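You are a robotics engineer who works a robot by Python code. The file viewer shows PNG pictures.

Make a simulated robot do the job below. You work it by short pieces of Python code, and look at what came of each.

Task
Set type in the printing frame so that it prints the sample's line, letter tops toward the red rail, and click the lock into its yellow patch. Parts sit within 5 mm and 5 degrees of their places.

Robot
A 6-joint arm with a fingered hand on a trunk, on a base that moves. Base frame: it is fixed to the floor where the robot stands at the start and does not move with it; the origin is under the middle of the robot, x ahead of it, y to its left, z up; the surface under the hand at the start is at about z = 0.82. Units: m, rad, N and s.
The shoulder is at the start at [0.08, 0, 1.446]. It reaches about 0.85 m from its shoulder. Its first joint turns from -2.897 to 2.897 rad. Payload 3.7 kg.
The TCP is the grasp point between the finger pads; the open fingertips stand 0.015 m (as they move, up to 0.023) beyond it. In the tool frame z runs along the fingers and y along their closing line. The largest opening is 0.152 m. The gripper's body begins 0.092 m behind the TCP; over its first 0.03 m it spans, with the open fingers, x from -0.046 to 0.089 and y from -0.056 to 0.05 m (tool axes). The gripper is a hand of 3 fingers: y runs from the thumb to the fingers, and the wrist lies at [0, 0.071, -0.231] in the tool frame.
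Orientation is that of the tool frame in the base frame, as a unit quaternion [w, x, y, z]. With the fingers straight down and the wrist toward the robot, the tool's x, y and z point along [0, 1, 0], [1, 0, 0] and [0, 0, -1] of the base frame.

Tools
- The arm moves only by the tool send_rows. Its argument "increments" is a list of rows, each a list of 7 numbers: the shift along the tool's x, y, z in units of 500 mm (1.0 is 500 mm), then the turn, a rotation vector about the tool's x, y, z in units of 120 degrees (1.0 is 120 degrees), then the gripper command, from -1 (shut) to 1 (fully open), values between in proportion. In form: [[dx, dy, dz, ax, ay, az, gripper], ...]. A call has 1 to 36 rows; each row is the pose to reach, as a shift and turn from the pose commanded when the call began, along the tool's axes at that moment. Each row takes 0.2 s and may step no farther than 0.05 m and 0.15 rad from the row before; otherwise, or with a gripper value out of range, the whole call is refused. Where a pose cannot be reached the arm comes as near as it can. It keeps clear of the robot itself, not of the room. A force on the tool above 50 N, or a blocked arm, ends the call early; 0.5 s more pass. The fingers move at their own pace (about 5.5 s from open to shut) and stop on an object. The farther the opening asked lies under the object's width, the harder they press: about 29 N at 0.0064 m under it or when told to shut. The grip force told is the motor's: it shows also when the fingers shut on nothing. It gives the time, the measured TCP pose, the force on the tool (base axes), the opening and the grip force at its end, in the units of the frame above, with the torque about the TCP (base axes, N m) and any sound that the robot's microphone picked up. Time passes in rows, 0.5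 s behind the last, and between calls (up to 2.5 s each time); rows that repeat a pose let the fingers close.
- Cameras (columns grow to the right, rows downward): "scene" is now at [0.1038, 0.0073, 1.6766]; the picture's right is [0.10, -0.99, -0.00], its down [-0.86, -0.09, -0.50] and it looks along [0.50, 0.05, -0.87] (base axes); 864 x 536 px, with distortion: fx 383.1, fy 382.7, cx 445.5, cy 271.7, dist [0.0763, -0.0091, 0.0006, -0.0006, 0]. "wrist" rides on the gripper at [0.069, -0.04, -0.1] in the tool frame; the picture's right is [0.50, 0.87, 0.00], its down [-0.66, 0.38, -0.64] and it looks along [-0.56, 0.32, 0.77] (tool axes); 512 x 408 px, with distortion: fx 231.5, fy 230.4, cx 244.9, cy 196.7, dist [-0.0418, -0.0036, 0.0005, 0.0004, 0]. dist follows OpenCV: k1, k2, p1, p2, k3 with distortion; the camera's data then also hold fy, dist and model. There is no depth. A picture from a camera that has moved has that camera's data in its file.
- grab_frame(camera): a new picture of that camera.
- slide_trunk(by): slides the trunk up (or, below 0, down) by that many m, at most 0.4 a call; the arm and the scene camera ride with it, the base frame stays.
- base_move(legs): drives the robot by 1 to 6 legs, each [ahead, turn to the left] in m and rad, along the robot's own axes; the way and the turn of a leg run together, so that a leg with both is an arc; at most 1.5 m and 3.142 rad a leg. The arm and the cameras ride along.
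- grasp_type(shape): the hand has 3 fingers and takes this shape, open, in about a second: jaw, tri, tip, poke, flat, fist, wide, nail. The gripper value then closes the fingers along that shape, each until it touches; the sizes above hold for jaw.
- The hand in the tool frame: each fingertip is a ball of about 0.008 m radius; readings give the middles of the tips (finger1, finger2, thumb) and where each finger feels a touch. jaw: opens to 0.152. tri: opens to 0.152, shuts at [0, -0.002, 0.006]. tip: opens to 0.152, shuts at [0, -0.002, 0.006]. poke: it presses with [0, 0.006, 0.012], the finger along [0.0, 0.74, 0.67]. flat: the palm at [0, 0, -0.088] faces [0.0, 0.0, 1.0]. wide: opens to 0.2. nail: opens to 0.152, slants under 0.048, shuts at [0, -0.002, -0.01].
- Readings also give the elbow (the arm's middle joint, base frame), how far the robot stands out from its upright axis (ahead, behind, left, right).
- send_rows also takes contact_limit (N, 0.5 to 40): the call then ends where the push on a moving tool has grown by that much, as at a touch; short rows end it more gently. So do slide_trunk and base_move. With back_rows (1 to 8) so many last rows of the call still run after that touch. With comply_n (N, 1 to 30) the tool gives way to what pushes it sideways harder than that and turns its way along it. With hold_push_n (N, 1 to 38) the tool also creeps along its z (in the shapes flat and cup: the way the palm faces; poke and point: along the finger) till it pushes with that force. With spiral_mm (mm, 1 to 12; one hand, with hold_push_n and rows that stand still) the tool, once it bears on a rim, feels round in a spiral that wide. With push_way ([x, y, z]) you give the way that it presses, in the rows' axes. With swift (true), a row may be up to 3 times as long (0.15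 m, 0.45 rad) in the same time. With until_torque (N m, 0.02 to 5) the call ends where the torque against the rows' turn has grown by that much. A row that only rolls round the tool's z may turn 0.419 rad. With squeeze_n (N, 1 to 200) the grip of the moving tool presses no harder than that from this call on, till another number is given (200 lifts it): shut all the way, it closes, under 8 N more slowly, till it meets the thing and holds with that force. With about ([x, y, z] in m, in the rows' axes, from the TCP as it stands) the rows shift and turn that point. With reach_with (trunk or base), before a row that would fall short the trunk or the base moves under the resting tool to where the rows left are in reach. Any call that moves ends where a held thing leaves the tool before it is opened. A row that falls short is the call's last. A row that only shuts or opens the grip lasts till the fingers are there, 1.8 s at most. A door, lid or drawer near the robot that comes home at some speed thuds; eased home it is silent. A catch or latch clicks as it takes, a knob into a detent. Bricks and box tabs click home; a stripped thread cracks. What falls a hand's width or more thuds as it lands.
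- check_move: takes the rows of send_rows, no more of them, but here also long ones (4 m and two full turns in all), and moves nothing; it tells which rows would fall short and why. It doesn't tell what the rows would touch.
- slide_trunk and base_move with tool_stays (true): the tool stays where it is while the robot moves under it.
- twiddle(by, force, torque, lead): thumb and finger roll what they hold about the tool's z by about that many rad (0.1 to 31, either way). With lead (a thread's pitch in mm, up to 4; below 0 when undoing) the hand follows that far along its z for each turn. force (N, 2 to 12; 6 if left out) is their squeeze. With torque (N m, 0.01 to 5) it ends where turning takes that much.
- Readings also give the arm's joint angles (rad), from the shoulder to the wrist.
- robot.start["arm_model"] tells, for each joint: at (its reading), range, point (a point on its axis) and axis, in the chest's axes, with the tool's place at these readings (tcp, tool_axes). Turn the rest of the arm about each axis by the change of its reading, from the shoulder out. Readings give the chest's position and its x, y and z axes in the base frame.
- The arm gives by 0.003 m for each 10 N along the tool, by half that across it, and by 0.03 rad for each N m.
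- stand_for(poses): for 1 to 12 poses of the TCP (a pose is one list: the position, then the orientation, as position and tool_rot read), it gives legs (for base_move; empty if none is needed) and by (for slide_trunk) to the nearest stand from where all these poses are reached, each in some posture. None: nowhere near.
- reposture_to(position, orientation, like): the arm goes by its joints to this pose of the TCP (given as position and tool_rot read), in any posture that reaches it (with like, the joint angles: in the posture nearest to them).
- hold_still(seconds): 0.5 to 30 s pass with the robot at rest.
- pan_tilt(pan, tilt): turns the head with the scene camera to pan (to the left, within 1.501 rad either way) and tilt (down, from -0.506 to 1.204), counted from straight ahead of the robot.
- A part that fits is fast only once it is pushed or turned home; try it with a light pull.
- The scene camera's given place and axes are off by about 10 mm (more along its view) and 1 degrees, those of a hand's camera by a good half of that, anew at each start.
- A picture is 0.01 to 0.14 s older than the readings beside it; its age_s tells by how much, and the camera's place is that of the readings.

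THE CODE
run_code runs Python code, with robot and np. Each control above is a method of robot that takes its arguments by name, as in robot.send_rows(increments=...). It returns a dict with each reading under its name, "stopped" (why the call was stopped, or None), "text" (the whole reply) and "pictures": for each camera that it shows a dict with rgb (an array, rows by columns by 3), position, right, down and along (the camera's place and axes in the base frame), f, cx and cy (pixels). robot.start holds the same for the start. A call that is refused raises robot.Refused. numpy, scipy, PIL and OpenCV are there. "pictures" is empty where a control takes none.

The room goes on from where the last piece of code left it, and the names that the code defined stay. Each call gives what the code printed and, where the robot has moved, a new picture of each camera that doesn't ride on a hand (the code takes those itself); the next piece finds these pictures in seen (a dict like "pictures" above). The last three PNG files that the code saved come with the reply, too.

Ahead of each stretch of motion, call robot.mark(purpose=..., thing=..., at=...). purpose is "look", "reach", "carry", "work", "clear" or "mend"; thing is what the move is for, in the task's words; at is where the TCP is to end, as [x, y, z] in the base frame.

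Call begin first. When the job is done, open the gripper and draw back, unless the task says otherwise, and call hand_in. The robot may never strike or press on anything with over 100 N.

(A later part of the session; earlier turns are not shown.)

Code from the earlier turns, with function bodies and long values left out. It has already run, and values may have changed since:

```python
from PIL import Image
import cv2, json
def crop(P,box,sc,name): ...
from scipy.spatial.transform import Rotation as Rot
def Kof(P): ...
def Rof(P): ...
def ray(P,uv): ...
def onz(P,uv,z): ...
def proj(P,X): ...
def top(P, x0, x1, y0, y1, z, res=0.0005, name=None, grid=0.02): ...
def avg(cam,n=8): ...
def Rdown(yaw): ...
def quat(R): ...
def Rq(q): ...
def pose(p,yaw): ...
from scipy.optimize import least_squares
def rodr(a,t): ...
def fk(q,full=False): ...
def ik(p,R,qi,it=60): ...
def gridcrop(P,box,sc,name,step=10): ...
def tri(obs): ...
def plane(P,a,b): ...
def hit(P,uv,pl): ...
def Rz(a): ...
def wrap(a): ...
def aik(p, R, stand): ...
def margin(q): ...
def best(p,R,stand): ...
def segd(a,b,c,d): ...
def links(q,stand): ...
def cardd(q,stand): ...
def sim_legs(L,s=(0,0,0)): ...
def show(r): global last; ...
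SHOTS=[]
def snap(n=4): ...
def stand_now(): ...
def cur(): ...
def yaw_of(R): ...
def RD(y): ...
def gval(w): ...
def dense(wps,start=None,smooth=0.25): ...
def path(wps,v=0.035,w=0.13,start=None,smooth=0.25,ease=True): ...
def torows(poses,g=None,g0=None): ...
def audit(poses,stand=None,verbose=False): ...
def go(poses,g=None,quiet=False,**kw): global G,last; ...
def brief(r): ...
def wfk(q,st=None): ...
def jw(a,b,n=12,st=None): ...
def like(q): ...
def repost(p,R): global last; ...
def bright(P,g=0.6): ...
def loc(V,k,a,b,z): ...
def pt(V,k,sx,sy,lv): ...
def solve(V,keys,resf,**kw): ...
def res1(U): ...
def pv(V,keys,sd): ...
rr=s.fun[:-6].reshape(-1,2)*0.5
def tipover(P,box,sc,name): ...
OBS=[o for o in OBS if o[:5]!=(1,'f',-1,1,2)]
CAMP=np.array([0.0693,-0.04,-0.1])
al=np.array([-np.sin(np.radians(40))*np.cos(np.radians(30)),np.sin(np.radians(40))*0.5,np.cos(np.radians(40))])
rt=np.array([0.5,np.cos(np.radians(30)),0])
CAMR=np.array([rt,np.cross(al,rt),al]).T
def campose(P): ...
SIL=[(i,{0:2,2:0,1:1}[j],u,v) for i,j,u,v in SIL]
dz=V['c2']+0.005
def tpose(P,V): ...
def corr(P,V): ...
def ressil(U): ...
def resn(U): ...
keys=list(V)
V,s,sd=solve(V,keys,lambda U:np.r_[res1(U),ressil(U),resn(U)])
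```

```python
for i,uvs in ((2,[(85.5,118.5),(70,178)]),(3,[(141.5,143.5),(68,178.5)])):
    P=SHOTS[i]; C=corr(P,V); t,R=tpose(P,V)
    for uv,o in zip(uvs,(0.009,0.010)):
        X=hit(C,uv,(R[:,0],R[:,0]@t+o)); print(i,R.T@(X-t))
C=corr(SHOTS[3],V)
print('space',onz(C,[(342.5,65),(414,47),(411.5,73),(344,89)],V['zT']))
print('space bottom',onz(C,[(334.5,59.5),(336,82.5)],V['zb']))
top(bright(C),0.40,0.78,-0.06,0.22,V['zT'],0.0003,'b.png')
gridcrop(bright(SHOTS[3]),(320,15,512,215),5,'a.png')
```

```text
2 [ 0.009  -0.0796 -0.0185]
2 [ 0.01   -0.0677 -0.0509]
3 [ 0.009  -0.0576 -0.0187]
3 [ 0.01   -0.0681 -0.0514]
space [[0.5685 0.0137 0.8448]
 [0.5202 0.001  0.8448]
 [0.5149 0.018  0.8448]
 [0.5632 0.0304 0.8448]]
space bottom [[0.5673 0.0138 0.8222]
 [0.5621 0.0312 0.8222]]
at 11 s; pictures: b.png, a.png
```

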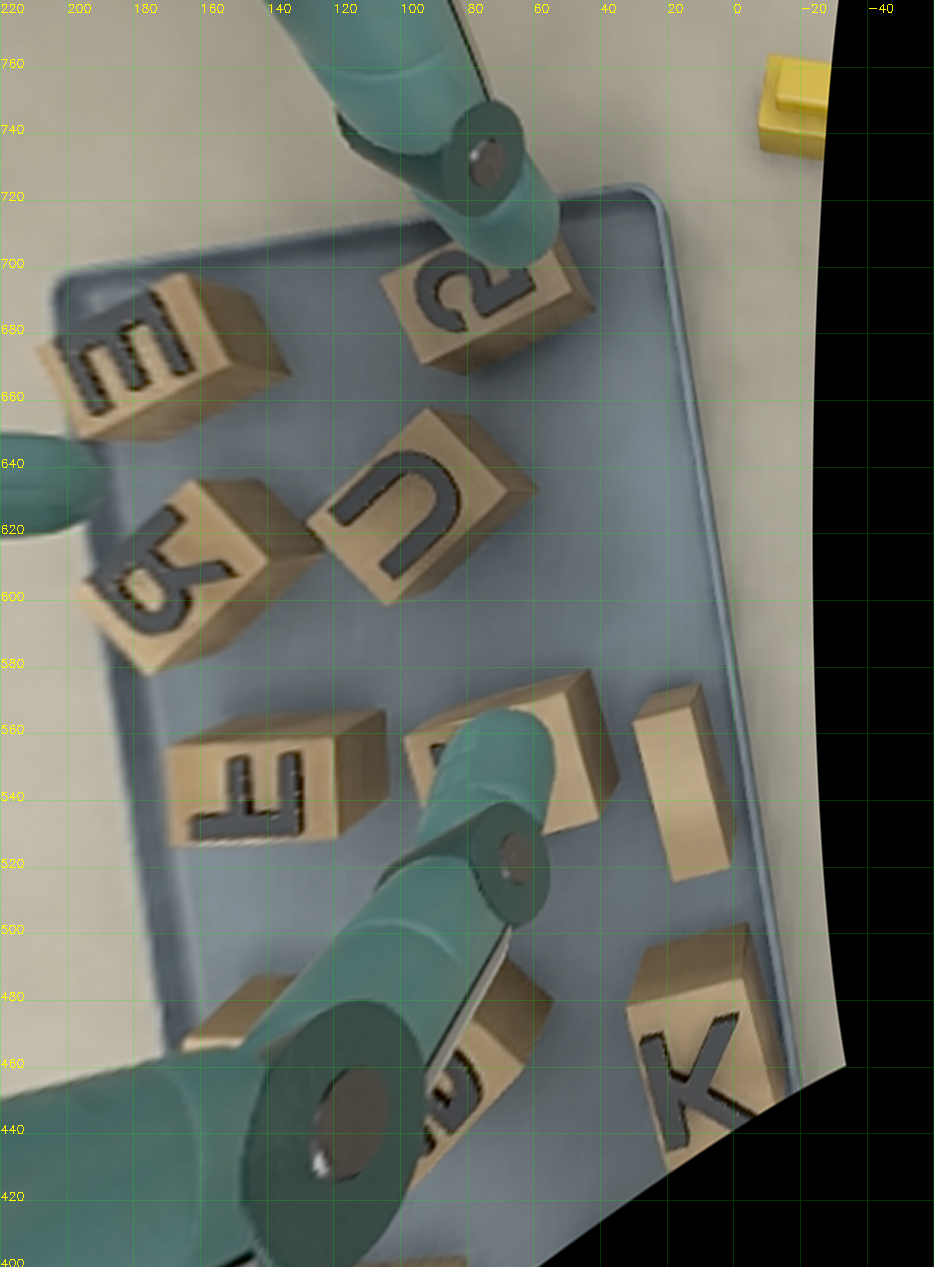

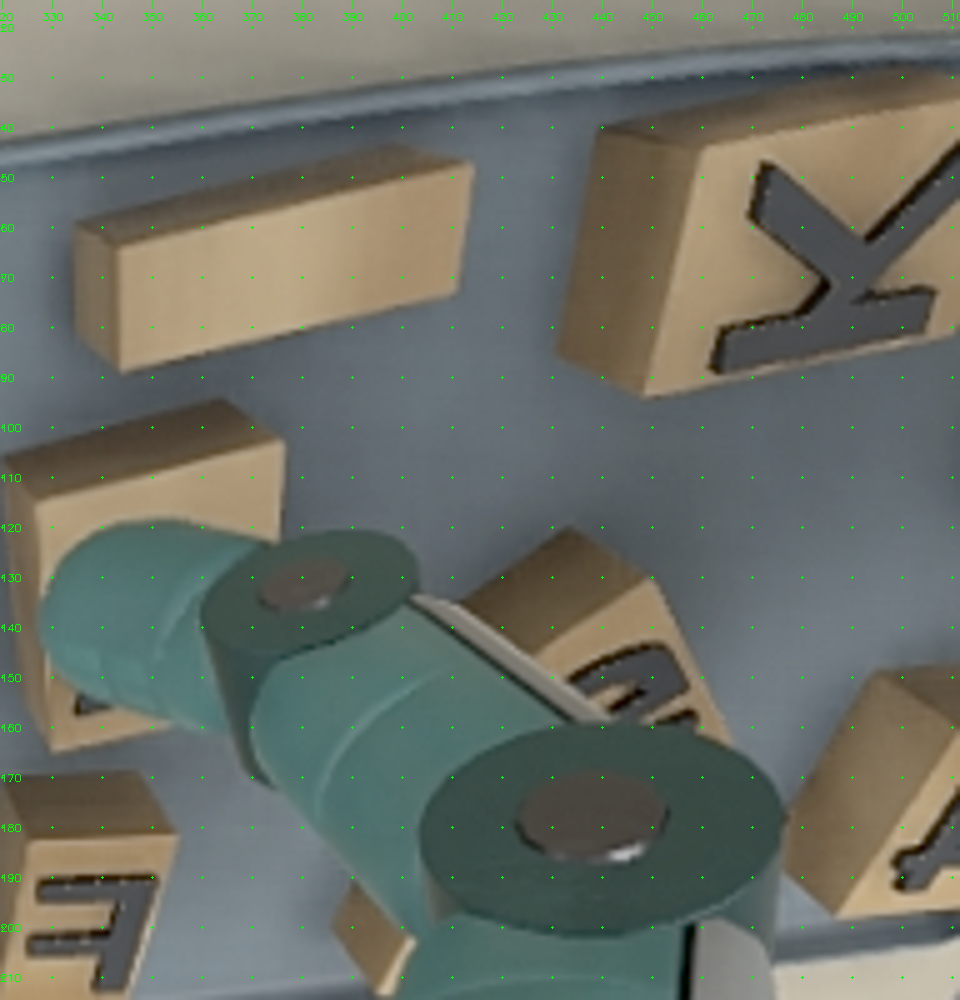

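```python
k1,k2,k3=onz(C,[(459.3,44.5),(448.5,94),(510,82)],V['zT']); print(k1,k2,k3,np.linalg.norm(k1-k2))
d=(k3-k2)/np.linalg.norm(k3-k2); kc=(k1+k2)/2+d*V['L']/2
V.update(Kx=kc[0],Ky=kc[1],Ka=np.arctan2(d[1],d[0]),Kw=np.linalg.norm(k1-k2),Sx=0.5417,Sy=0.0158,Sa=np.radians(14.6),Sw=0.0175,Gx=0.454,Gy=0.091,Ga=np.radians(135),Gw=0.038,Xx=0.355,Xy=0.118,Xa=np.radians(100),Xw=0.03)
V.update({'2x':0.441,'2y':0.148,'2a':np.radians(2),'2w':0.028})
RB=0.0083; EX,EY,EZ=np.eye(3); FD={0:60,1:-60,2:180}
def Bpose(k): return np.array([V[k+'x'],V[k+'y'],V['zT']]),Rz(V[k+'a'])
HB=V['zT']-V['zb']
def Fpose(u,dz=0,dn=0):
    # u: distance of the piece's middle from the left inner end
    return loc(V,'f',dn,V['iL']/2-u,V['fb']+HB+dz),Rz(V['fa'])
def pinch(s,j,tau,sig=0,depth=0.005,off=0,L=None):
    r=((L or V['L'])/2+RB)/np.cos(np.pi/6); T=rodr(EY,np.radians(sig))@rodr(EX,s*np.radians(tau))
    return np.array([0,off,-depth])+T@(s*r/2*EY+0.006*EZ),T@RD(90*s-FD[j]),r
def three(e,j,w,depth=0.005):
    r=(w/2+RB)/np.cos(np.pi/6); return np.array([e*(V['L']/2+RB-r),0,0.006-depth]),RD((0 if e>0 else 180)-FD[j]),r
def comp(B,g): return B[0]+B[1]@g[0],B[1]@g[1]
def tips(r): return np.array([[0.866*r,0.5*r,0.006],[-0.866*r,0.5*r,0.006],[0,-r,0.006]])
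def boxd(X,k):
    p,R=Bpose(k); Y=(X-p)@R; e=np.c_[np.abs(Y[:,0])-V['L']/2,np.abs(Y[:,1])-V[k+'w']/2,Y[:,2]-0.0015]; return np.linalg.norm(np.maximum(e,0),axis=1)
ORDER=list('UREAS25KG')
def clear(T,r,others):
    X=np.array([T[0]+T[1]@(t*[1+0.1*a,1+0.1*a,1]-[0,0,0.025*a]) for t in tips(r) for a in (0,0.3,0.6,1)])
    return min([(boxd(X,o).min()-RB,o) for o in others])
def up(T,h): return (T[0]+[0,0,h],T[1])
def feas(Ts,st):
    m=9;c=9;j7=0
    for T in Ts:
        q,mm=best(*T,st)
        if q is None or q[2]<0.45: return -9,0,0
        m=min(m,mm); c=min(c,cardd(q,st)); j7=q[5]
    return m,c,j7
st0=stand_now()
def options(k,flip=False):
    others=ORDER[ORDER.index(k)+1:]+['F','X']; w=V[k+'w']; B=Bpose(k)
    if flip: B=(B[0],B[1]@Rz(np.pi))
    gs=[(('p',s,j,tau),pinch(s,j,tau)) for s in (1,-1) for j in range(3) for tau in ((3,19) if s>0 else (19,32))]+[(('b',e,j),three(e,j,w)) for e in (1,-1) for j in range(3)]
    for nm,g in gs:
        T=comp(B,g); cl=clear(T,g[2]+0.004,others); F1=comp(Fpose(w/2+0.003,0.002),g); F2=comp(Fpose(w/2+0.045,0.002),g); a='';b=''
        for z in (1.47,1.44,1.41,1.38):
            st=(*st0[:3],z); m,c,j=feas([T,up(T,0.03)],st); m2,c2,j2=feas([F1,F2,up(F1,0.025)],st)
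            if m>0.01 and c>0.065: a+=' %.2f(%.2f %+.1f)'%(z,m,j)
            if m2>0.01 and c2>0.06: b+=' %.2f(%.2f c%d %+.1f)'%(z,m2,c2*1000,j2)
        if a and b and cl[0]>-0.003: print(k,nm,'clr %.1f%s'%(cl[0]*1000,cl[1]),'pick %d'%yaw_of(T[1]),a,'| place %d'%yaw_of(F1[1]),b)
for k in ORDER: options(k)
options('S',True)
```

```text
[ 0.487  -0.0023  0.8448] [0.4775 0.0324 0.8448] [0.4288 0.0204 0.8448] 0.035946400657065565
U ('p', 1, 0, 3) clr 4.0A pick 163  1.47(0.73 -2.3) 1.44(0.67 -2.3) 1.41(0.62 -2.4) 1.38(0.53 -2.4) | place 39  1.47(0.07 c124 -0.7)
U ('p', -1, 0, 32) clr 10.8R pick 339  1.47(0.23 +0.3) 1.44(0.13 +0.4) 1.41(0.04 +0.4) | place 215  1.47(0.59 c69 +2.4) 1.44(0.60 c65 +2.4) 1.41(0.62 c62 +2.4)
U ('p', -1, 1, 19) clr 10.4E pick 104  1.47(0.49 -1.2) 1.44(0.39 -1.2) 1.41(0.30 -1.3) 1.38(0.21 -1.4) | place 340  1.47(0.03 c122 +0.4)
U ('p', -1, 1, 32) clr 10.8R pick 107  1.47(0.71 -1.1) 1.44(0.61 -1.2) 1.41(0.51 -1.2) 1.38(0.41 -1.3) | place 343  1.47(0.07 c130 +0.6)
U ('p', -1, 2, 19) clr 10.4E pick 223  1.47(0.79 +2.2) 1.44(0.68 +2.3) 1.41(0.59 +2.4) 1.38(0.51 +2.5) | place 99  1.47(0.47 c107 -1.4) 1.44(0.40 c100 -1.5) 1.41(0.34 c97 -1.6) 1.38(0.29 c96 -1.7)
U ('p', -1, 2, 32) clr 10.8R pick 223  1.47(1.02 +1.7) 1.44(0.92 +1.9) 1.41(0.79 +2.0) 1.38(0.67 +2.2) | place 99  1.47(0.39 c133 -1.2) 1.44(0.34 c126 -1.3) 1.41(0.30 c124 -1.5) 1.38(0.26 c125 -1.6)
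U ('b', 1, 1) clr 8.8R pick 193  1.47(0.09 -2.9) 1.44(0.07 -2.9) 1.41(0.06 -2.9) 1.38(0.04 -3.0) | place 69  1.47(0.26 c102 -1.2) 1.44(0.16 c83 -1.2) 1.41(0.07 c70 -1.3)
U ('b', -1, 0) clr 16.75 pick 253  1.47(0.74 +2.0) 1.44(0.65 +2.0) 1.41(0.56 +2.1) 1.38(0.46 +2.2) | place 129  1.47(0.82 c68 -2.1) 1.44(0.72 c61 -2.2)
R ('p', -1, 0, 32) clr 15.8F pick 338  1.47(0.35 +0.5) 1.44(0.26 +0.6) 1.41(0.16 +0.6) 1.38(0.07 +0.7) | place 215  1.47(0.58 c70 +2.4) 1.44(0.60 c66 +2.4) 1.41(0.61 c62 +2.4) 1.38(0.62 c60 +2.4)
R ('p', -1, 1, 19) clr 9.6E pick 104  1.47(0.39 -1.0) 1.44(0.30 -1.1) 1.41(0.21 -1.1) 1.38(0.12 -1.2) | place 340  1.47(0.02 c123 +0.4)
R ('p', -1, 1, 32) clr 15.8F pick 106  1.47(0.58 -0.9) 1.44(0.49 -0.9) 1.41(0.39 -1.0) 1.38(0.30 -1.1) | place 343  1.47(0.07 c130 +0.6)
R ('p', -1, 2, 19) clr 9.6E pick 222  1.47(0.39 +2.6) 1.44(0.31 +2.7) 1.41(0.25 +2.8) 1.38(0.20 +2.8) | place 99  1.47(0.47 c108 -1.4) 1.44(0.40 c101 -1.5) 1.41(0.34 c97 -1.6) 1.38(0.28 c97 -1.7)
R ('p', -1, 2, 32) clr 15.8F pick 222  1.47(1.02 +1.9) 1.44(0.80 +2.2) 1.41(0.61 +2.4) 1.38(0.47 +2.5) | place 99  1.47(0.39 c134 -1.2) 1.44(0.34 c127 -1.3) 1.41(0.29 c125 -1.5) 1.38(0.26 c126 -1.6)
R ('b', 1, 1) clr 9.2E pick 192  1.47(0.38 -2.6) 1.44(0.34 -2.7) 1.41(0.31 -2.7) 1.38(0.27 -2.7) | place 69  1.47(0.26 c103 -1.2) 1.44(0.16 c84 -1.2) 1.41(0.07 c70 -1.3)
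R ('b', -1, 0) clr 11.8F pick 252  1.47(0.83 +2.2) 1.44(0.77 +2.2) 1.41(0.67 +2.3) 1.38(0.58 +2.3) | place 129  1.47(0.81 c68 -2.1) 1.44(0.72 c61 -2.2)
E ('p', 1, 0, 3) clr 31.35 pick 327  1.38(0.10 +1.1) | place 39  1.47(0.06 c124 -0.7)
E ('p', -1, 1, 19) clr 34.35 pick 268  1.41(0.48 +2.1) 1.38(0.37 +2.2) | place 340  1.47(0.02 c123 +0.5)
S ('p', 1, 2, 3) clr 12.0K pick 284  1.47(0.24 +1.4) 1.44(0.15 +1.5) 1.41(0.07 +1.6) | place 279  1.47(0.26 c70 +1.2)
S ('p', -1, 0, 32) clr 11.2K pick 220  1.47(0.12 +2.8) 1.44(0.16 +2.8) 1.41(0.20 +2.8) 1.38(0.24 +2.7) | place 215  1.47(0.55 c75 +2.4) 1.44(0.57 c71 +2.4) 1.41(0.59 c68 +2.4) 1.38(0.60 c66 +2.4)
S ('p', -1, 2, 19) clr 11.8K pick 104  1.47(0.14 -1.3) 1.44(0.08 -1.4) 1.41(0.02 -1.5) | place 99  1.47(0.45 c113 -1.4) 1.44(0.38 c106 -1.5) 1.41(0.32 c103 -1.6) 1.38(0.27 c102 -1.7)
S ('p', -1, 2, 32) clr 11.2K pick 104  1.47(0.04 -1.2) | place 99  1.47(0.37 c139 -1.2) 1.44(0.32 c132 -1.3) 1.41(0.28 c130 -1.5) 1.38(0.24 c131 -1.6)
S ('b', -1, 0) clr 11.8K pick 134  1.47(0.59 -1.8) 1.44(0.50 -1.9) 1.41(0.41 -2.0) 1.38(0.32 -2.1) | place 129  1.47(0.79 c70 -2.1) 1.44(0.70 c64 -2.2)
2 ('p', 1, 2, 3) clr 28.6X pick 272  1.47(0.73 +2.1) 1.44(0.62 +2.1) 1.41(0.51 +2.2) 1.38(0.41 +2.3) | place 279  1.47(0.25 c71 +1.2)
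2 ('p', -1, 0, 32) clr 17.7G pick 208  1.47(0.34 -2.7) 1.44(0.27 -2.7) 1.41(0.21 -2.8) 1.38(0.14 -2.9) | place 215  1.47(0.57 c72 +2.4) 1.44(0.59 c68 +2.4) 1.41(0.60 c64 +2.4) 1.38(0.62 c62 +2.4)
5 ('p', 1, 0, 3) clr 107.0F pick 325  1.41(0.08 +0.8) | place 39  1.47(0.06 c124 -0.7)
5 ('p', 1, 2, 3) clr 107.0F pick 205  1.47(0.14 +2.9) 1.44(0.11 +2.9) 1.41(0.09 +2.9) 1.38(0.07 +2.9) | place 279  1.47(0.25 c71 +1.2)
5 ('p', -1, 1, 19) clr 100.5F pick 267  1.44(0.44 +1.9) 1.41(0.34 +1.9) 1.38(0.24 +2.0) | place 340  1.47(0.02 c123 +0.5)
K ('p', 1, 0, 3) clr 44.7G pick 223  1.47(0.56 +2.2) 1.44(0.44 +2.3) 1.41(0.32 +2.3) 1.38(0.22 +2.4) | place 39  1.47(0.07 c124 -0.7)
K ('p', 1, 2, 3) clr 44.7G pick 103  1.47(0.18 -1.3) 1.44(0.10 -1.4) 1.41(0.01 -1.5) | place 279  1.47(0.25 c71 +1.2)
K ('p', -1, 1, 19) clr 6.4G pick 165  1.47(0.36 -2.6) 1.44(0.36 -2.6) 1.41(0.31 -2.6) 1.38(0.20 -2.6) | place 340  1.47(0.03 c122 +0.4)
K ('p', -1, 1, 32) clr 19.3G pick 167  1.41(0.02 -2.9) 1.38(0.07 -2.9) | place 343  1.47(0.07 c130 +0.6)
K ('b', 1, 1) clr 10.8G pick 253  1.47(0.56 +1.7) 1.44(0.48 +1.8) 1.41(0.38 +1.9) 1.38(0.28 +2.0) | place 69  1.47(0.26 c101 -1.2) 1.44(0.16 c83 -1.2) 1.41(0.07 c69 -1.3)
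G ('p', 1, 0, 3) clr 50.1X pick 164  1.47(0.61 -1.9) 1.44(0.52 -2.0) 1.41(0.42 -2.1) 1.38(0.32 -2.1) | place 39  1.47(0.07 c124 -0.7)
G ('p', -1, 0, 32) clr 34.6X pick 341  1.47(0.26 +0.4) 1.44(0.16 +0.4) 1.41(0.07 +0.5) | place 215  1.47(0.59 c68 +2.4) 1.44(0.61 c64 +2.4) 1.41(0.62 c61 +2.4)
G ('p', -1, 1, 19) clr 27.4F pick 106  1.47(0.27 -0.9) 1.44(0.17 -1.0) 1.41(0.08 -1.0) | place 340  1.47(0.03 c122 +0.4)
G ('p', -1, 1, 32) clr 34.6X pick 108  1.47(0.50 -0.7) 1.44(0.41 -0.7) 1.41(0.32 -0.8) 1.38(0.22 -0.9) | place 343  1.47(0.07 c130 +0.6)
G ('p', -1, 2, 19) clr 27.4F pick 225  1.47(0.62 +2.4) 1.44(0.50 +2.5) 1.41(0.40 +2.6) 1.38(0.28 +2.7) | place 99  1.47(0.47 c106 -1.4) 1.44(0.41 c100 -1.5) 1.41(0.35 c96 -1.6) 1.38(0.29 c95 -1.7)
G ('p', -1, 2, 32) clr 34.6X pick 225  1.47(0.56 +1.4) 1.44(0.52 +1.6) 1.41(0.49 +1.8) 1.38(0.37 +2.0) | place 99  1.47(0.39 c132 -1.2) 1.44(0.34 c125 -1.3) 1.41(0.30 c123 -1.5) 1.38(0.26 c125 -1.6)
G ('b', 1, 1) clr 35.5F pick 194  1.47(0.52 -2.5) 1.44(0.47 -2.5) 1.41(0.38 -2.6) 1.38(0.28 -2.6) | place 69  1.47(0.26 c100 -1.2) 1.44(0.16 c82 -1.3) 1.41(0.07 c68 -1.3)
G ('b', -1, 0) clr 39.9X pick 255  1.47(0.64 +2.1) 1.44(0.52 +2.2) 1.41(0.41 +2.2) 1.38(0.31 +2.3) | place 129  1.47(0.82 c68 -2.1) 1.44(0.72 c60 -2.2)
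S ('p', 1, 0, 3) clr 11.9K pick 224  1.47(0.72 +2.3) 1.44(0.61 +2.3) 1.41(0.51 +2.4) 1.38(0.41 +2.4) | place 39  1.47(0.06 c123 -0.7)
S ('p', 1, 2, 3) clr 11.9K pick 104  1.47(0.28 -1.5) 1.44(0.19 -1.5) 1.41(0.11 -1.6) 1.38(0.03 -1.7) | place 279  1.47(0.26 c70 +1.2)
S ('p', -1, 1, 19) clr 12.0K pick 165  1.47(0.32 -2.7) 1.44(0.32 -2.7) 1.41(0.33 -2.7) 1.38(0.33 -2.7) | place 340  1.47(0.02 c124 +0.5)
S ('b', 1, 1) clr 11.8K pick 254  1.47(0.54 +1.8) 1.44(0.46 +1.9) 1.41(0.37 +1.9) 1.38(0.28 +2.0) | place 69  1.47(0.27 c112 -1.1) 1.44(0.16 c91 -1.2) 1.41(0.07 c77 -1.3)
at 11 s; pictures: none, as the robot has not moved
```

```python
from scipy.ndimage import map_coordinates, gaussian_filter
def snap(n=4):
    P=avg('wrist',n); P['tcp']=np.array(last['position']); P['R']=Rq(last['tool_rot']); P['tips']=np.array(last['fingertips']); P['i']=len(SHOTS)
    P['tcp_r'],P['R_r']=P['tcp'],P['R']; P['tcp_c'],P['R_c']=campose(P); P['last']={k:v for k,v in last.items() if k!='pictures'}
    SHOTS.append(P); print('shot',P['i'],'cam-read mm',np.round((P['tcp_c']-P['tcp'])*1000,1)); return P
def ropen(r): return gval(2*(r-0.0084))
gU=pinch(1,0,4,off=-0.001); T=comp(Bpose('U'),gU); print(clear(T,gU[2]+0.004,list('RA5F')),T[0])
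print(feas([comp(Fpose(0.022,0.002),gU),comp(Fpose(0.06,0.002),gU),comp(Fpose(0.025,0.025),gU)],stand_now()))
Pp=path([up(T,0.04),up(T,0.026)],v=0.03); audit(Pp)
robot.mark(purpose='reach',thing='type U',at=list(map(float,T[0])))
go(Pp,ropen(gU[2]+0.0045)); W=snap(); crop(W,(0,0,512,408),2,'a.png')
```

```text
(np.float64(0.004900202494460541), 'R') [0.6154 0.0856 0.8472]
(np.float64(0.0865801333716405), np.float64(0.12453364248480848), np.float64(-0.7340986227736351))
rows 4 margin 0.67 card 0.195 jump 0.07
stopped: None | yaw 163.8 | t: 12.7 | position: [0.6143, 0.0851, 0.8726] | ft_force: [0.0, 0.6, 0.7] | torque: [-0.05, 0.02, 0.01] | gripper_width: 0.0681 | finger_force: 0.1 | fingertips: [[0.0367, 0.0214, 0.0068], [-0.0369, 0.0203, 0.0063], [0.0003, -0.0423, 0.0064]] | joint angles: [-0.318, 0.103, 0.0, 1.491, -0.531, -1.176, -2.265] | joints allow a turn about the tool's z of: [1.745, -0.524] | chest position: [0.1882, -0.0627, 1.4705]
  err mm [-1.1 -0.5 -0.6] deg [ 0.54 -0.11  0.17]
shot 4 cam-read mm [0.7 1.9 1.3]
at 13 s; pictures: scene, a.png
```

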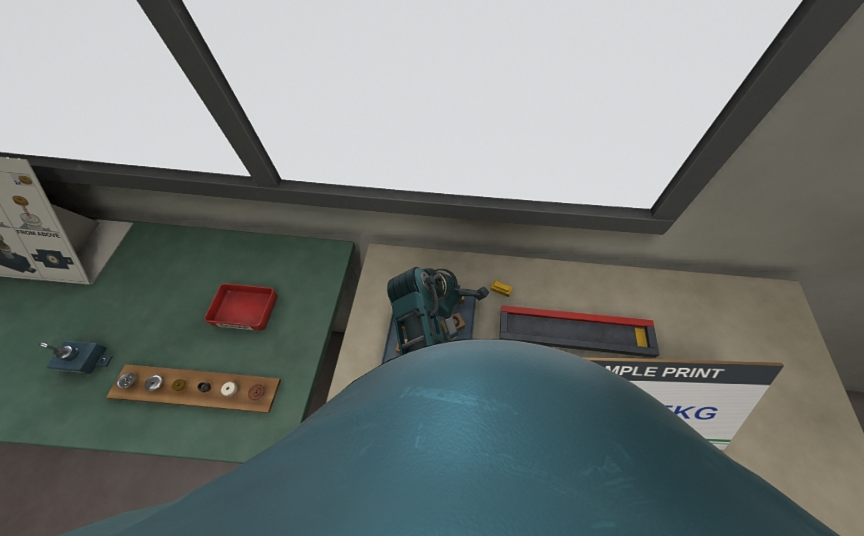

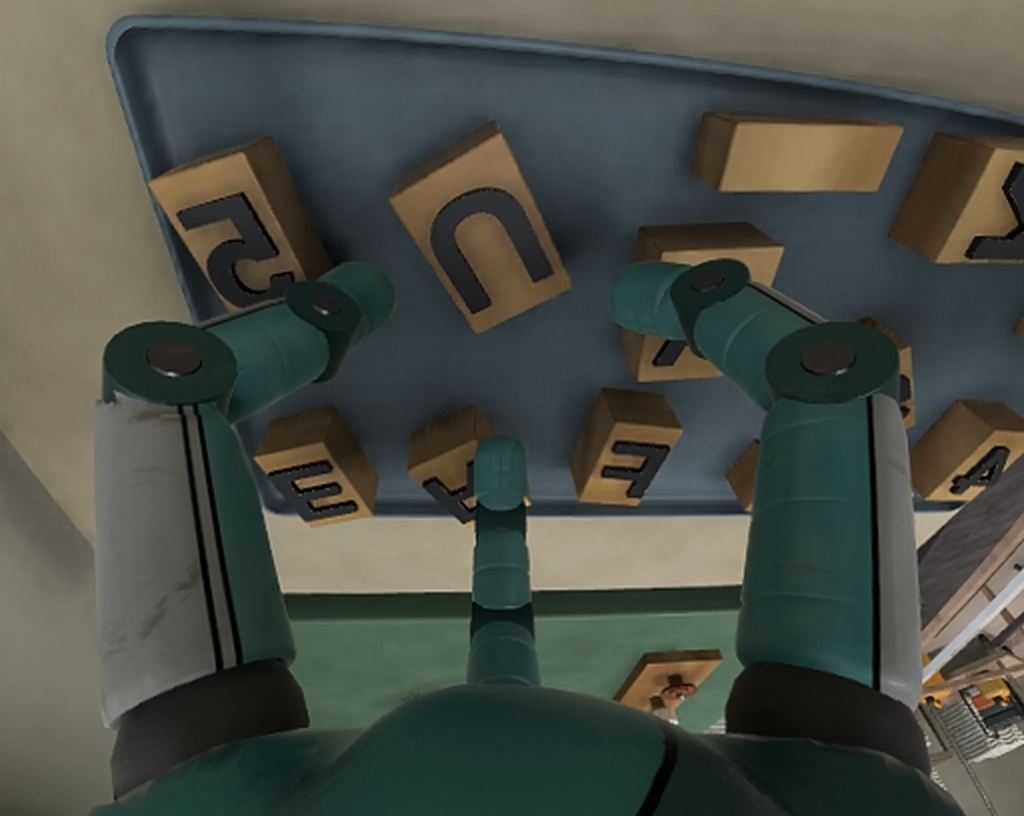

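```python
def prep(P):
    if 'sm' not in P:
        a=P['rgb'].astype(float); P['sm']=gaussian_filter(255*(a/255)**0.7,(0.6,0.6,0))
        r,g,b=[gaussian_filter(a[...,i],1) for i in range(3)]
        teal=((g>1.45*r+2)&(g>0.93*b)).astype(np.uint8)
        teal=cv2.morphologyEx(teal,cv2.MORPH_OPEN,np.ones((3,3),np.uint8))
        from scipy.ndimage import binary_fill_holes
        teal=binary_fill_holes(teal).astype(np.uint8)
        P['occ']=cv2.dilate(teal,np.ones((5,5),np.uint8))>0
        P['occ'][200:,25:120]=True; P['occ'][200:,400:482]=True
    return P
def boxedges(p,R,L,w,h,cam,step=0.003,bottom=True):
    # origin = middle of top face; returns unit-box samples and edge directions of visible edges
    c=R.T@(cam-p); vis={(0,1):c[0]>L/2,(0,-1):c[0]<-L/2,(1,1):c[1]>w/2,(1,-1):c[1]<-w/2}; out=[]
    def ts(l): n=max(2,int(l/step)); return np.linspace(-1+0.005/l,1-0.005/l,n)
    for s in (1,-1):
        for t in ts(L):
            out.append(((t,s,0),0))
            if vis[(1,s)] and bottom: out.append(((t,s,-1),0))
        for t in ts(w):
            out.append(((s,t,0),1))
            if vis[(0,s)] and bottom: out.append(((s,t,-1),1))
        for s2 in (1,-1):
            if vis[(0,s)]!=vis[(1,s2)]:
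                for t in ((0.2,0.4,0.6,0.8) if bottom else (0.15,0.3)): out.append(((s,s2,-t),2))
    return np.array([o[0] for o in out],float),np.array([o[1] for o in out])
def findedges(P,C,X,D,rng,thr=3.0):
    prep(P); uv=proj(C,X); t=proj(C,X+D*0.001)-uv; ln=np.linalg.norm(t,axis=1); t/=ln[:,None]+1e-9; n=np.c_[-t[:,1],t[:,0]]
    s=np.arange(-rng-1,rng+1.01,0.25); Z=uv[:,None]+s[None,:,None]*n[:,None]
    H,Wd=P['occ'].shape
    ok=(Z[...,0].min(1)>1)&(Z[...,0].max(1)<Wd-2)&(Z[...,1].min(1)>1)&(Z[...,1].max(1)<H-2)&(ln>0.25)
    Zi=np.clip(np.round(Z).astype(int),0,[Wd-1,H-1]); ok&=~P['occ'][Zi[...,1],Zi[...,0]].any(1)
    pr=np.mean([np.stack([map_coordinates(P['sm'][...,c],[(Z+a*t[:,None])[...,1],(Z+a*t[:,None])[...,0]],order=1,mode='nearest') for c in range(3)],-1) for a in (-1,0,1)],0)
    g=np.linalg.norm(pr[:,4:]-pr[:,:-4],axis=2); ss=s[2:-2]; k=g.argmax(1); ok&=(k>0)&(k<len(ss)-1)&(g.max(1)>thr)
    k=np.clip(k,1,len(ss)-2); i=np.arange(len(k)); den=g[i,k-1]-2*g[i,k]+g[i,k+1]; off=ss[k]+0.125*(g[i,k-1]-g[i,k+1])/np.where(np.abs(den)<1e-9,-1,den)
    return ok,uv+off[:,None]*n,n
def hidden(X,cam,boxes):
    h=np.zeros(len(X),bool)
    for (p,R),dm in boxes:
        o=(X-p)@R; d=R.T@(cam-p)-o; lo=np.array([-dm[0]/2-.002,-dm[1]/2-.002,-dm[2]]); hi=np.array([dm[0]/2+.002,dm[1]/2+.002,0.002])
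        t1=(lo-o)/d; t2=(hi-o)/d; a=np.minimum(t1,t2).max(1); b=np.maximum(t1,t2).min(1); h|=(a<b)&(b>0)&(a<1)
    return h
def bobs(P,C,B,dm,rng,others=(),bottom=True):
    u,d=boxedges(*B,*dm,C['position'],bottom=bottom); sc=np.array([dm[0]/2,dm[1]/2,dm[2]]); X=B[0]+(u*sc)@B[1].T
    ok,uv,n=findedges(P,C,X,B[1].T[d],rng); ok&=~hidden(X,C['position'],others)
    # drop top/bottom edges that lie too close to each other in the picture
    u2=u.copy(); u2[:,2]=-1-u[:,2]; sep=np.abs(((proj(C,B[0]+(u2*sc)@B[1].T)-proj(C,X))*n).sum(1))
    c=B[1].T@(C['position']-B[0]); facing=np.where(d==0,u[:,1]*c[1]>sc[1],u[:,0]*c[0]>sc[0])
    ok&=~((d<2)&facing&(sep<2.5)&(sep>0.7))
    return u[ok],uv[ok],n[ok]
def dims(k,U=None): U=U or V; return (U['L'],U[k+'w'],U['zT']-U['zb'])
def Bp(U,k): return np.array([U[k+'x'],U[k+'y'],U['zT']]),Rz(U[k+'a'])
ALL=ORDER+['F','X']
def gather(items,rng):
    return [(i,k,*bobs(SHOTS[i],corr(SHOTS[i],V),Bp(V,k),dims(k),rng,[(Bp(V,o),dims(o)) for o in ALL if o!=k and GONE.get(o,999)>i])) for i,ks in items for k in ks]
GONE={}
def rese(U,E):
    C={}; r=[]
    for i,k,u,uv,n in E:
        if len(u)==0: continue
        if i not in C: C[i]=corr(SHOTS[i],U)
        B=Bp(U,k); dm=dims(k,U); X=B[0]+(u*[dm[0]/2,dm[1]/2,dm[2]])@B[1].T; e=((proj(C[i],X)-uv)*n).sum(1)
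        r.append(np.sign(e)*np.sqrt(np.log1p((e/0.5)**2))*0.6)
    return np.concatenate(r)
def drawboxes(P,boxes,box=(0,0,512,408),sc=2,name='a.png',pts=None,lines=()):
    C=corr(P,V) if 'tcp' in P else P; im=Image.fromarray(bright(P)['rgb']).crop(box); im=np.array(im.resize((int(im.width*sc),int(im.height*sc)),Image.BICUBIC))
    def dl(a,b,col):
        uv=(proj(C,a+np.linspace(0,1,max(3,int(np.linalg.norm(b-a)/0.0015)))[:,None]*(b-a))-box[:2]+0.5)*sc
        for q in uv:
            if 0<=q[0]<im.shape[1]-1 and 0<=q[1]<im.shape[0]-1: im[int(q[1]-.5):int(q[1]-.5)+2,int(q[0]-.5):int(q[0]-.5)+2]=col
    for (p,R),dm in boxes:
        cs=[(1,1),(1,-1),(-1,-1),(-1,1)]; f=lambda c,z:p+R@np.array([c[0]*dm[0]/2,c[1]*dm[1]/2,z])
        for i in range(4): dl(f(cs[i],0),f(cs[i-1],0),(255,0,0)); dl(f(cs[i],0),f(cs[i],-dm[2]),(0,255,0)); dl(f(cs[i],-dm[2]),f(cs[i-1],-dm[2]),(0,0,255))
    for a,b in lines: dl(a,b,(0,255,255))
    if pts is not None:
        for q in (pts-box[:2]+0.5)*sc: cv2.circle(im,(int(q[0]),int(q[1])),2,(255,255,0),-1)
    Image.fromarray(im).save(name)
def addn(i):
    for j in range(6): V.setdefault('n%d_%d'%(i,j),0.)
addn(4)
ITEMS=[(2,'5U'),(3,'U5ERFASK'),(4,'U5ERFASK')]
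for rng in (3,1.5,1.2):
    E=gather(ITEMS,rng); keys=[k for k in V if k[0] not in '2GX']
    V,s,sd=solve(V,keys,lambda U:np.r_[res1(U),ressil(U),resn(U),rese(U,E)],max_nfev=8)
pv(V,keys,sd)
drawboxes(SHOTS[4],[(Bp(V,k),dims(k)) for k in ALL],(60,40,512,280),3,'a.png')
```

```text
c0 -1.6±0.3; c1 -2.6±0.3; c2 -4.4±0.7; c3 -0.2±0.1; c4 -0.2±0.1; c5 0.3±0.1; zt 817.7±1.2; zb 822.2±1.2; zT 845.4±1.1; L 49.8±0.3; rb 8.4±0.2; Ux 627.4±0.5; Uy 97.2±0.9; Ua 133.6±0.3; Uw 34.9±0.3; Rx 606.1±0.6; Ry 168.2±1.2; Ra 133.1±0.4; Rw 33.7±0.3; Ex 672.4±0.6; Ey 179.6±1.3; Ea -62.7±0.3; Ew 30.9±0.3; Ax 546.1±0.7; Ay 69.1±0.7; Aa -74.4±0.3; Aw 39.2±0.3; Fx 542.0±0.8; Fy 143.4±1.1; Fa -87.2±0.3; Fw 29.5±0.3; 5x 693.8±0.5; 5y 76.8±0.8; 5a -63.9±0.3; 5w 28.8±0.2; lx 756.6±0.7; ly -32.9±0.6; la 80.9±0.3; lL 49.7±0.3; lw 23.7±0.3; lh 14.2±0.4; lL2 39.2±0.4; lw2 13.4±0.3; lh2 22.5±0.4; fx 690.8±0.6; fy -221.2±0.5; fa 9.6±0.1; fL 348.7±1.7; fW 83.4±0.7; fz 839.9±1.6; fb 829.3±1.6; iL 317.2±1.7; iW 51.9±1.1; pW 45.1±0.7; p0 -135.8±0.8; p1 -156.4±0.9; n0_0 0.2±0.5; n0_1 -0.3±0.6; n0_2 0.1±0.6; n0_3 -0.5±1.4; n0_4 -0.4±1.4; n0_5 -0.0±1.5; n1_0 -0.1±0.4; n1_1 0.5±0.4; n1_2 -0.2±0.5; n1_3 0.5±1.3; n1_4 0.0±1.4; n1_5 -0.1±1.4; n2_0 -0.8±0.4; n2_1 0.3±0.4; n2_2 -0.4±0.4; n2_3 -0.6±1.4; n2_4 -0.9±1.4; n2_5 0.9±1.2; n3_0 -0.3±0.4; n3_1 -0.6±0.4; n3_2 0.3±0.4; n3_3 -0.3±1.2; n3_4 -0.2±1.3; n3_5 0.3±1.1; Kx 458.1±1.0; Ky 7.7±0.6; Ka -165.3±0.4; Kw 35.2±0.3; Sx 541.1±0.6; Sy 15.3±0.5; Sa 14.2±0.3; Sw 17.5±0.2; n4_0 1.0±0.4; n4_1 0.1±0.4; n4_2 0.1±0.4; n4_3 -0.8±1.2; n4_4 0.3±1.3; n4_5 -0.8±1.1
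at 13 s; pictures: a.png
```

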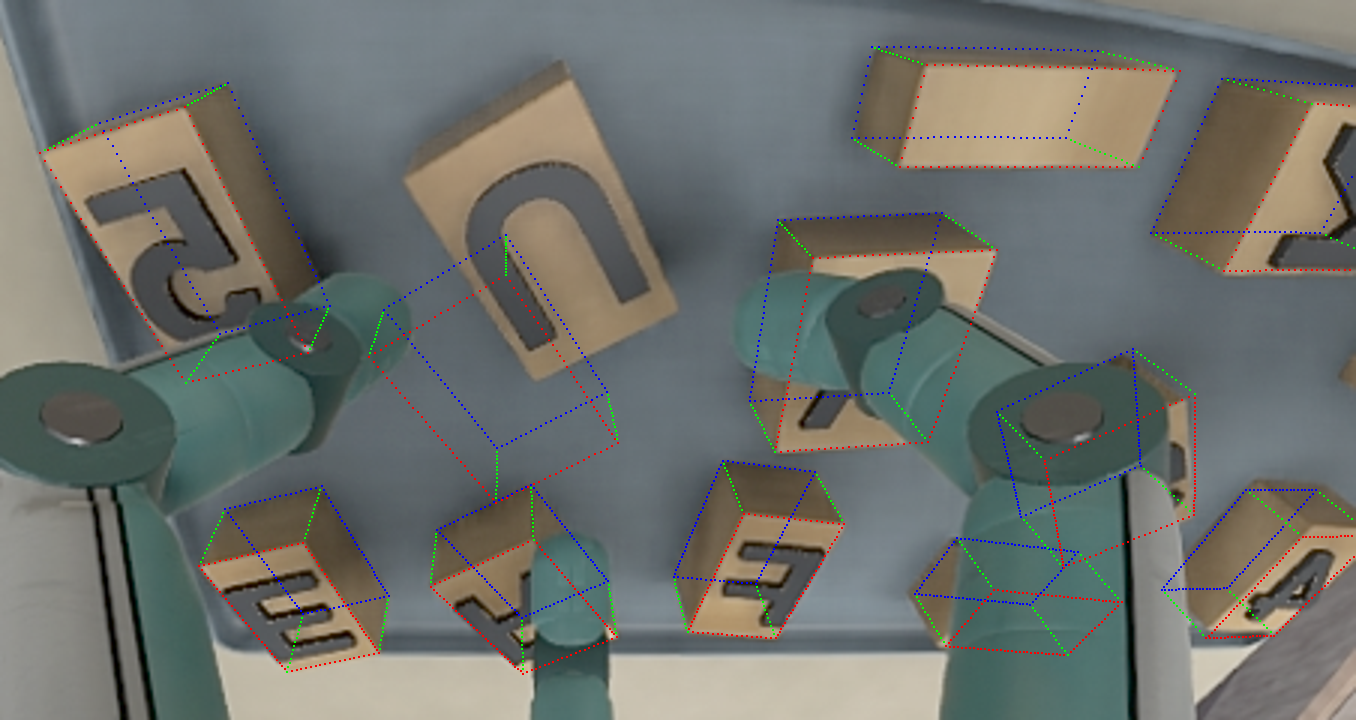

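```python
W=snap(); 
for j in range(6): V['n5_%d'%j]=V['n4_%d'%j]
print('diff',np.abs(W['rgb'].astype(float)-SHOTS[4]['rgb']).mean())
C=corr(W,V)
cs=onz(C,np.array([(404,180),(572,80),(678,310),(535,381)])/3+(60,40)-0.5,V['zT']); print(cs)
V0=dict(V)   # calibration state with the U's first pose
def fitblock(P,k,rngs=(3,1.5,1.2),free=('x','y','a')):
    global V
    for rng in rngs:
        E=gather([(P['i'],k)],rng); keys=[k+f for f in free]; V,s,sd=solve(V,keys,lambda U:rese(U,E),max_nfev=10)
    print(len(s.fun),'pts rms %.2f'%np.sqrt(np.mean(s.fun**2)),end=' '); pv(V,keys,sd)
c=cs.mean(0); d=cs[2]+cs[3]-cs[0]-cs[1]; V.update(Ux=c[0],Uy=c[1],Ua=np.arctan2(d[1],d[0]))
fitblock(W,'U'); HB=V['zT']-V['zb']
drawboxes(W,[(Bp(V,k),dims(k)) for k in ALL],(60,40,512,280),3,'a.png')
crop(avg('scene'),(370,230,550,370),6,'b.png')
options('U')
for tau in (3,8,12,16,19):
  for off in (-0.005,0,0.005):
    g=pinch(1,0,tau,off=off); T=comp(Bpose('U'),g); print(tau,off,clear(T,g[2]+0.004,list('RA5FS')),feas([comp(Fpose(0.022,0.002),g),comp(Fpose(0.06,0.002),g),comp(Fpose(0.025,0.025),g)],stand_now()))
```

```text
shot 5 cam-read mm [0.7 1.9 1.3]
diff 0.9039410360498366
[[0.6537 0.0528 0.8454]
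 [0.6276 0.03   0.8454]
 [0.5951 0.0672 0.8454]
 [0.6209 0.0902 0.8454]]
88 pts rms 0.33 Ux 624.3±0.1; Uy 60.0±0.1; Ua 131.5±0.3
U ('p', 1, 0, 3) clr 3.8S pick 161  1.47(0.67 -2.3) 1.44(0.62 -2.4) 1.41(0.56 -2.4) 1.38(0.51 -2.5) | place 39  1.47(0.06 c122 -0.7)
U ('p', -1, 0, 32) clr 15.8A pick 337  1.47(0.18 +0.2) 1.44(0.08 +0.3) | place 215  1.47(0.59 c70 +2.4) 1.44(0.60 c65 +2.4) 1.41(0.62 c62 +2.4)
U ('p', -1, 1, 19) clr 6.55 pick 102  1.47(0.50 -1.2) 1.44(0.41 -1.3) 1.41(0.31 -1.4) 1.38(0.22 -1.4) | place 341  1.47(0.02 c122 +0.4)
U ('p', -1, 1, 32) clr 15.8A pick 105  1.47(0.73 -1.2) 1.44(0.63 -1.2) 1.41(0.54 -1.3) 1.38(0.43 -1.3) | place 343  1.47(0.06 c128 +0.6)
U ('p', -1, 2, 19) clr 6.55 pick 221  1.47(0.88 +2.1) 1.44(0.77 +2.2) 1.41(0.67 +2.3) 1.38(0.59 +2.4) | place 99  1.47(0.47 c107 -1.4) 1.44(0.40 c100 -1.5) 1.41(0.34 c97 -1.6) 1.38(0.28 c96 -1.7)
U ('p', -1, 2, 32) clr 15.8A pick 221  1.47(0.99 +1.6) 1.44(0.89 +1.8) 1.41(0.76 +1.9) 1.38(0.64 +2.1) | place 99  1.47(0.39 c133 -1.2) 1.44(0.34 c126 -1.4) 1.41(0.29 c124 -1.5) 1.38(0.26 c125 -1.6)
U ('b', 1, 1) clr 14.35 pick 191  1.47(0.01 -3.0) | place 69  1.47(0.26 c101 -1.2) 1.44(0.15 c83 -1.3) 1.41(0.06 c70 -1.3)
U ('b', -1, 0) clr 12.6A pick 251  1.47(0.69 +1.9) 1.44(0.60 +2.0) 1.41(0.51 +2.1) 1.38(0.42 +2.1) | place 129  1.47(0.81 c68 -2.1) 1.44(0.72 c61 -2.2)
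3 -0.005 (np.float64(0.008058060624444448), 'S') (np.float64(0.08246058473359974), np.float64(0.12346057138872488), np.float64(-0.7320164284773083))
3 0 (np.float64(0.0038224736986134187), 'S') (np.float64(0.0755501323129888), np.float64(0.1230443538958333), np.float64(-0.7227857411246923))
3 0.005 (np.float64(-0.0006233444179214436), 'S') (np.float64(0.06890457463874444), np.float64(0.12288832789003845), np.float64(-0.7133487221149479))
8 -0.005 (np.float64(0.008849637789787713), 'S') (np.float64(0.09058619724465444), np.float64(0.12042290064699766), np.float64(-0.7980246226714037))
8 0 (np.float64(0.004447175016669356), 'S') (np.float64(0.08322462488787874), np.float64(0.12112697699542689), np.float64(-0.7889863952976494))
8 0.005 (np.float64(9.05579636220448e-05), 'S') (np.float64(0.07616252366526943), np.float64(0.12196101734292153), np.float64(-0.7797289792725222))
12 -0.005 (np.float64(0.010472404893826908), 'S') (-9, 0, 0)
12 0 (np.float64(0.00635913101615344), 'S') (-9, 0, 0)
12 0.005 (np.float64(0.0025123843924616546), 'S') (np.float64(0.0866779765584409), np.float64(0.11971028306863538), np.float64(-0.8303034264078443))
16 -0.005 (np.float64(0.013045854253032807), 'S') (-9, 0, 0)
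16 0 (np.float64(0.00930459672665635), 'S') (-9, 0, 0)
16 0.005 (np.float64(0.005973358240978294), 'S') (-9, 0, 0)
19 -0.005 (np.float64(0.015407734442188787), 'S') (-9, 0, 0)
19 0 (np.float64(0.011915787583605094), 'S') (-9, 0, 0)
19 0.005 (np.float64(0.008870616189297484), 'S') (-9, 0, 0)
at 13 s; pictures: a.png, b.png
```

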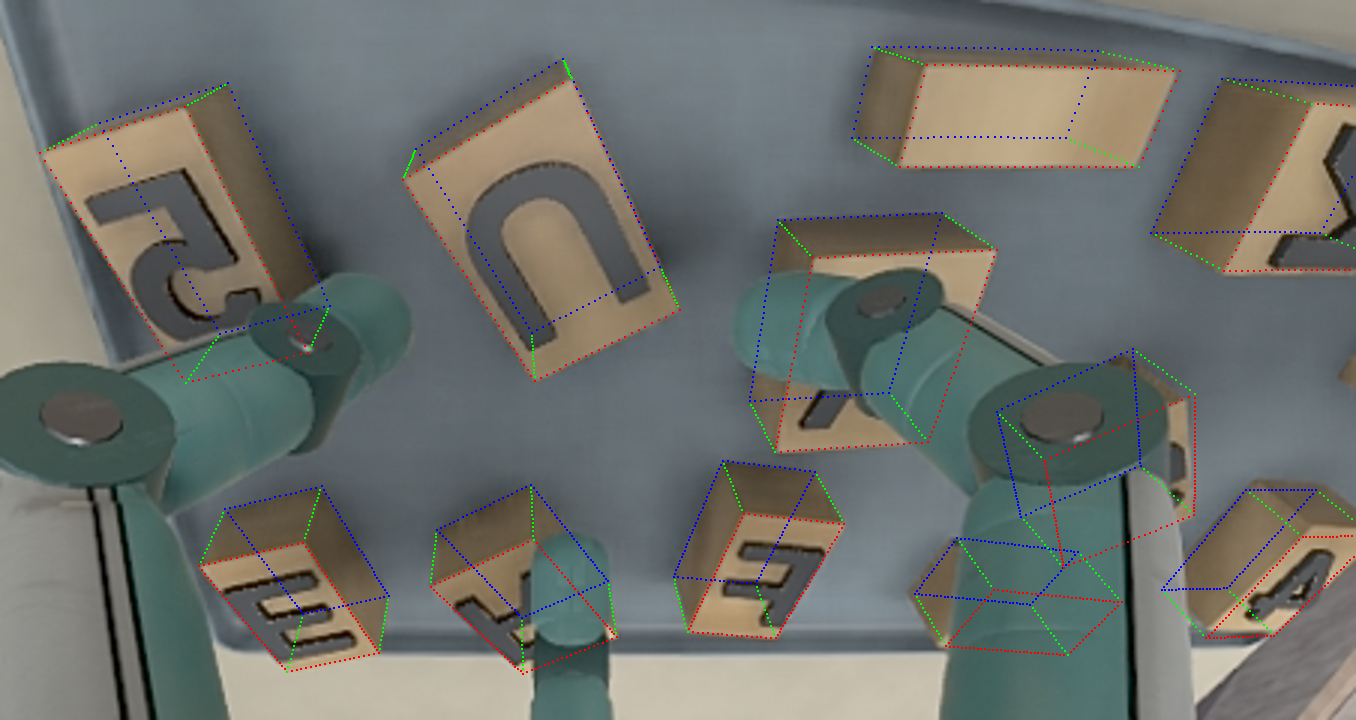

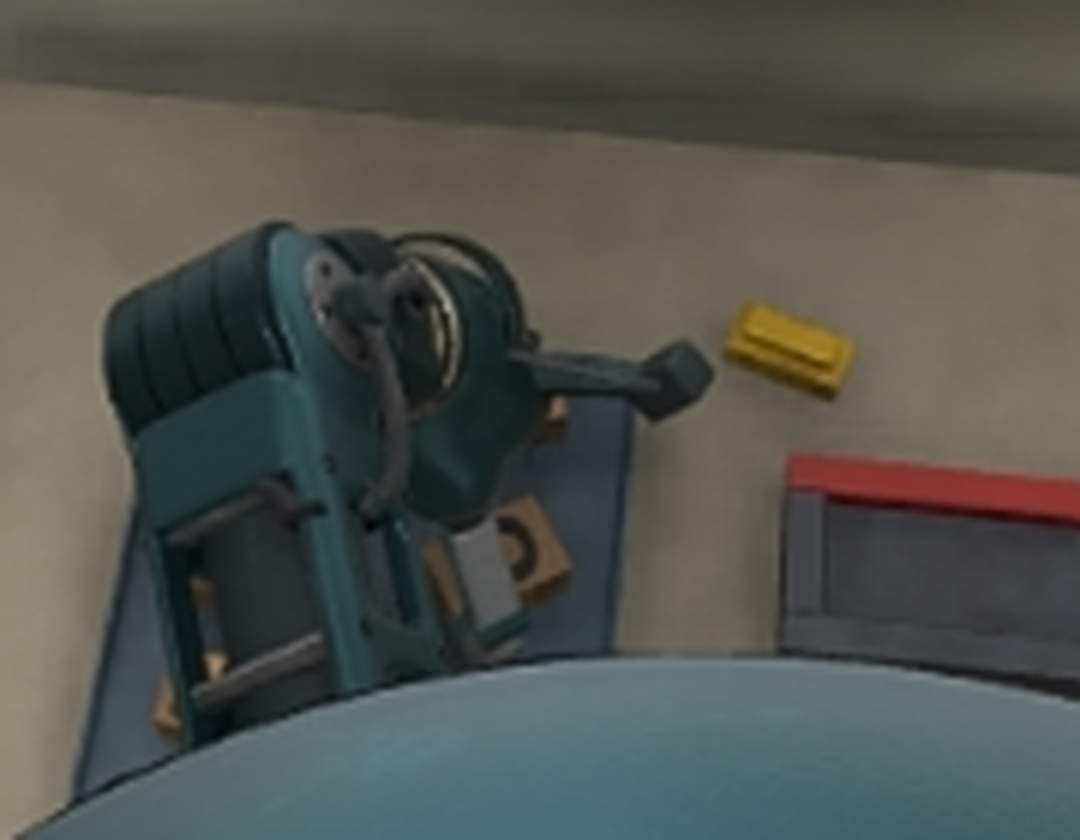

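```python
gU=pinch(1,0,4,off=-0.0015); T=comp(Bpose('U'),gU); print(clear(T,gU[2]+0.004,list('RA5FS')),T[0])
robot.mark(purpose='reach',thing='type U',at=list(map(float,T[0])))
Pp=path([up(T,0.024),T],v=0.012,smooth=0.15); audit(Pp)
go(Pp); W=snap(); fitblock(W,'U')
def tipsB(B,r=None):
    r=r or last; X=np.array(r['position'])+np.array(r['fingertips'])@Rq(r['tool_rot']).T; return np.round((X-B[0])@B[1]*1000,1)
print(tipsB(Bpose('U')))
drawboxes(W,[(Bp(V,k),dims(k)) for k in ALL],(60,40,512,300),3,'a.png')
```

```text
(np.float64(0.005214485273250408), 'S') [0.6114 0.0486 0.8477]
rows 6 margin 0.69 card 0.175 jump 0.05
stopped: None | yaw 161.4 | t: 14.2 | position: [0.6119, 0.0489, 0.8485] | ft_force: [0.4, -0.3, -0.2] | torque: [0.0, 0.02, -0.02] | gripper_width: 0.0684 | finger_force: 0.0 | fingertips: [[0.0367, 0.0214, 0.0068], [-0.0369, 0.0203, 0.0063], [0.0003, -0.0423, 0.0064]] | joint angles: [-0.232, 0.07, 0.0, 1.436, -0.541, -1.087, -2.264] | joints allow a turn about the tool's z of: [5.585, -0.524] | chest position: [0.1882, -0.0624, 1.4704]
  err mm [0.5 0.3 0.8] deg [-0.36  0.2  -0.03]
shot 6 cam-read mm [-0.4  1.6 -0.9]
76 pts rms 0.45 Ux 624.0±0.1; Uy 60.9±0.1; Ua 132.0±0.3
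[[ -0.2  59.9  -0.4]
 [ 35.   -4.6  -4.9]
 [-37.8  -2.9  -4.7]]
at 14 s; pictures: scene, a.png
```

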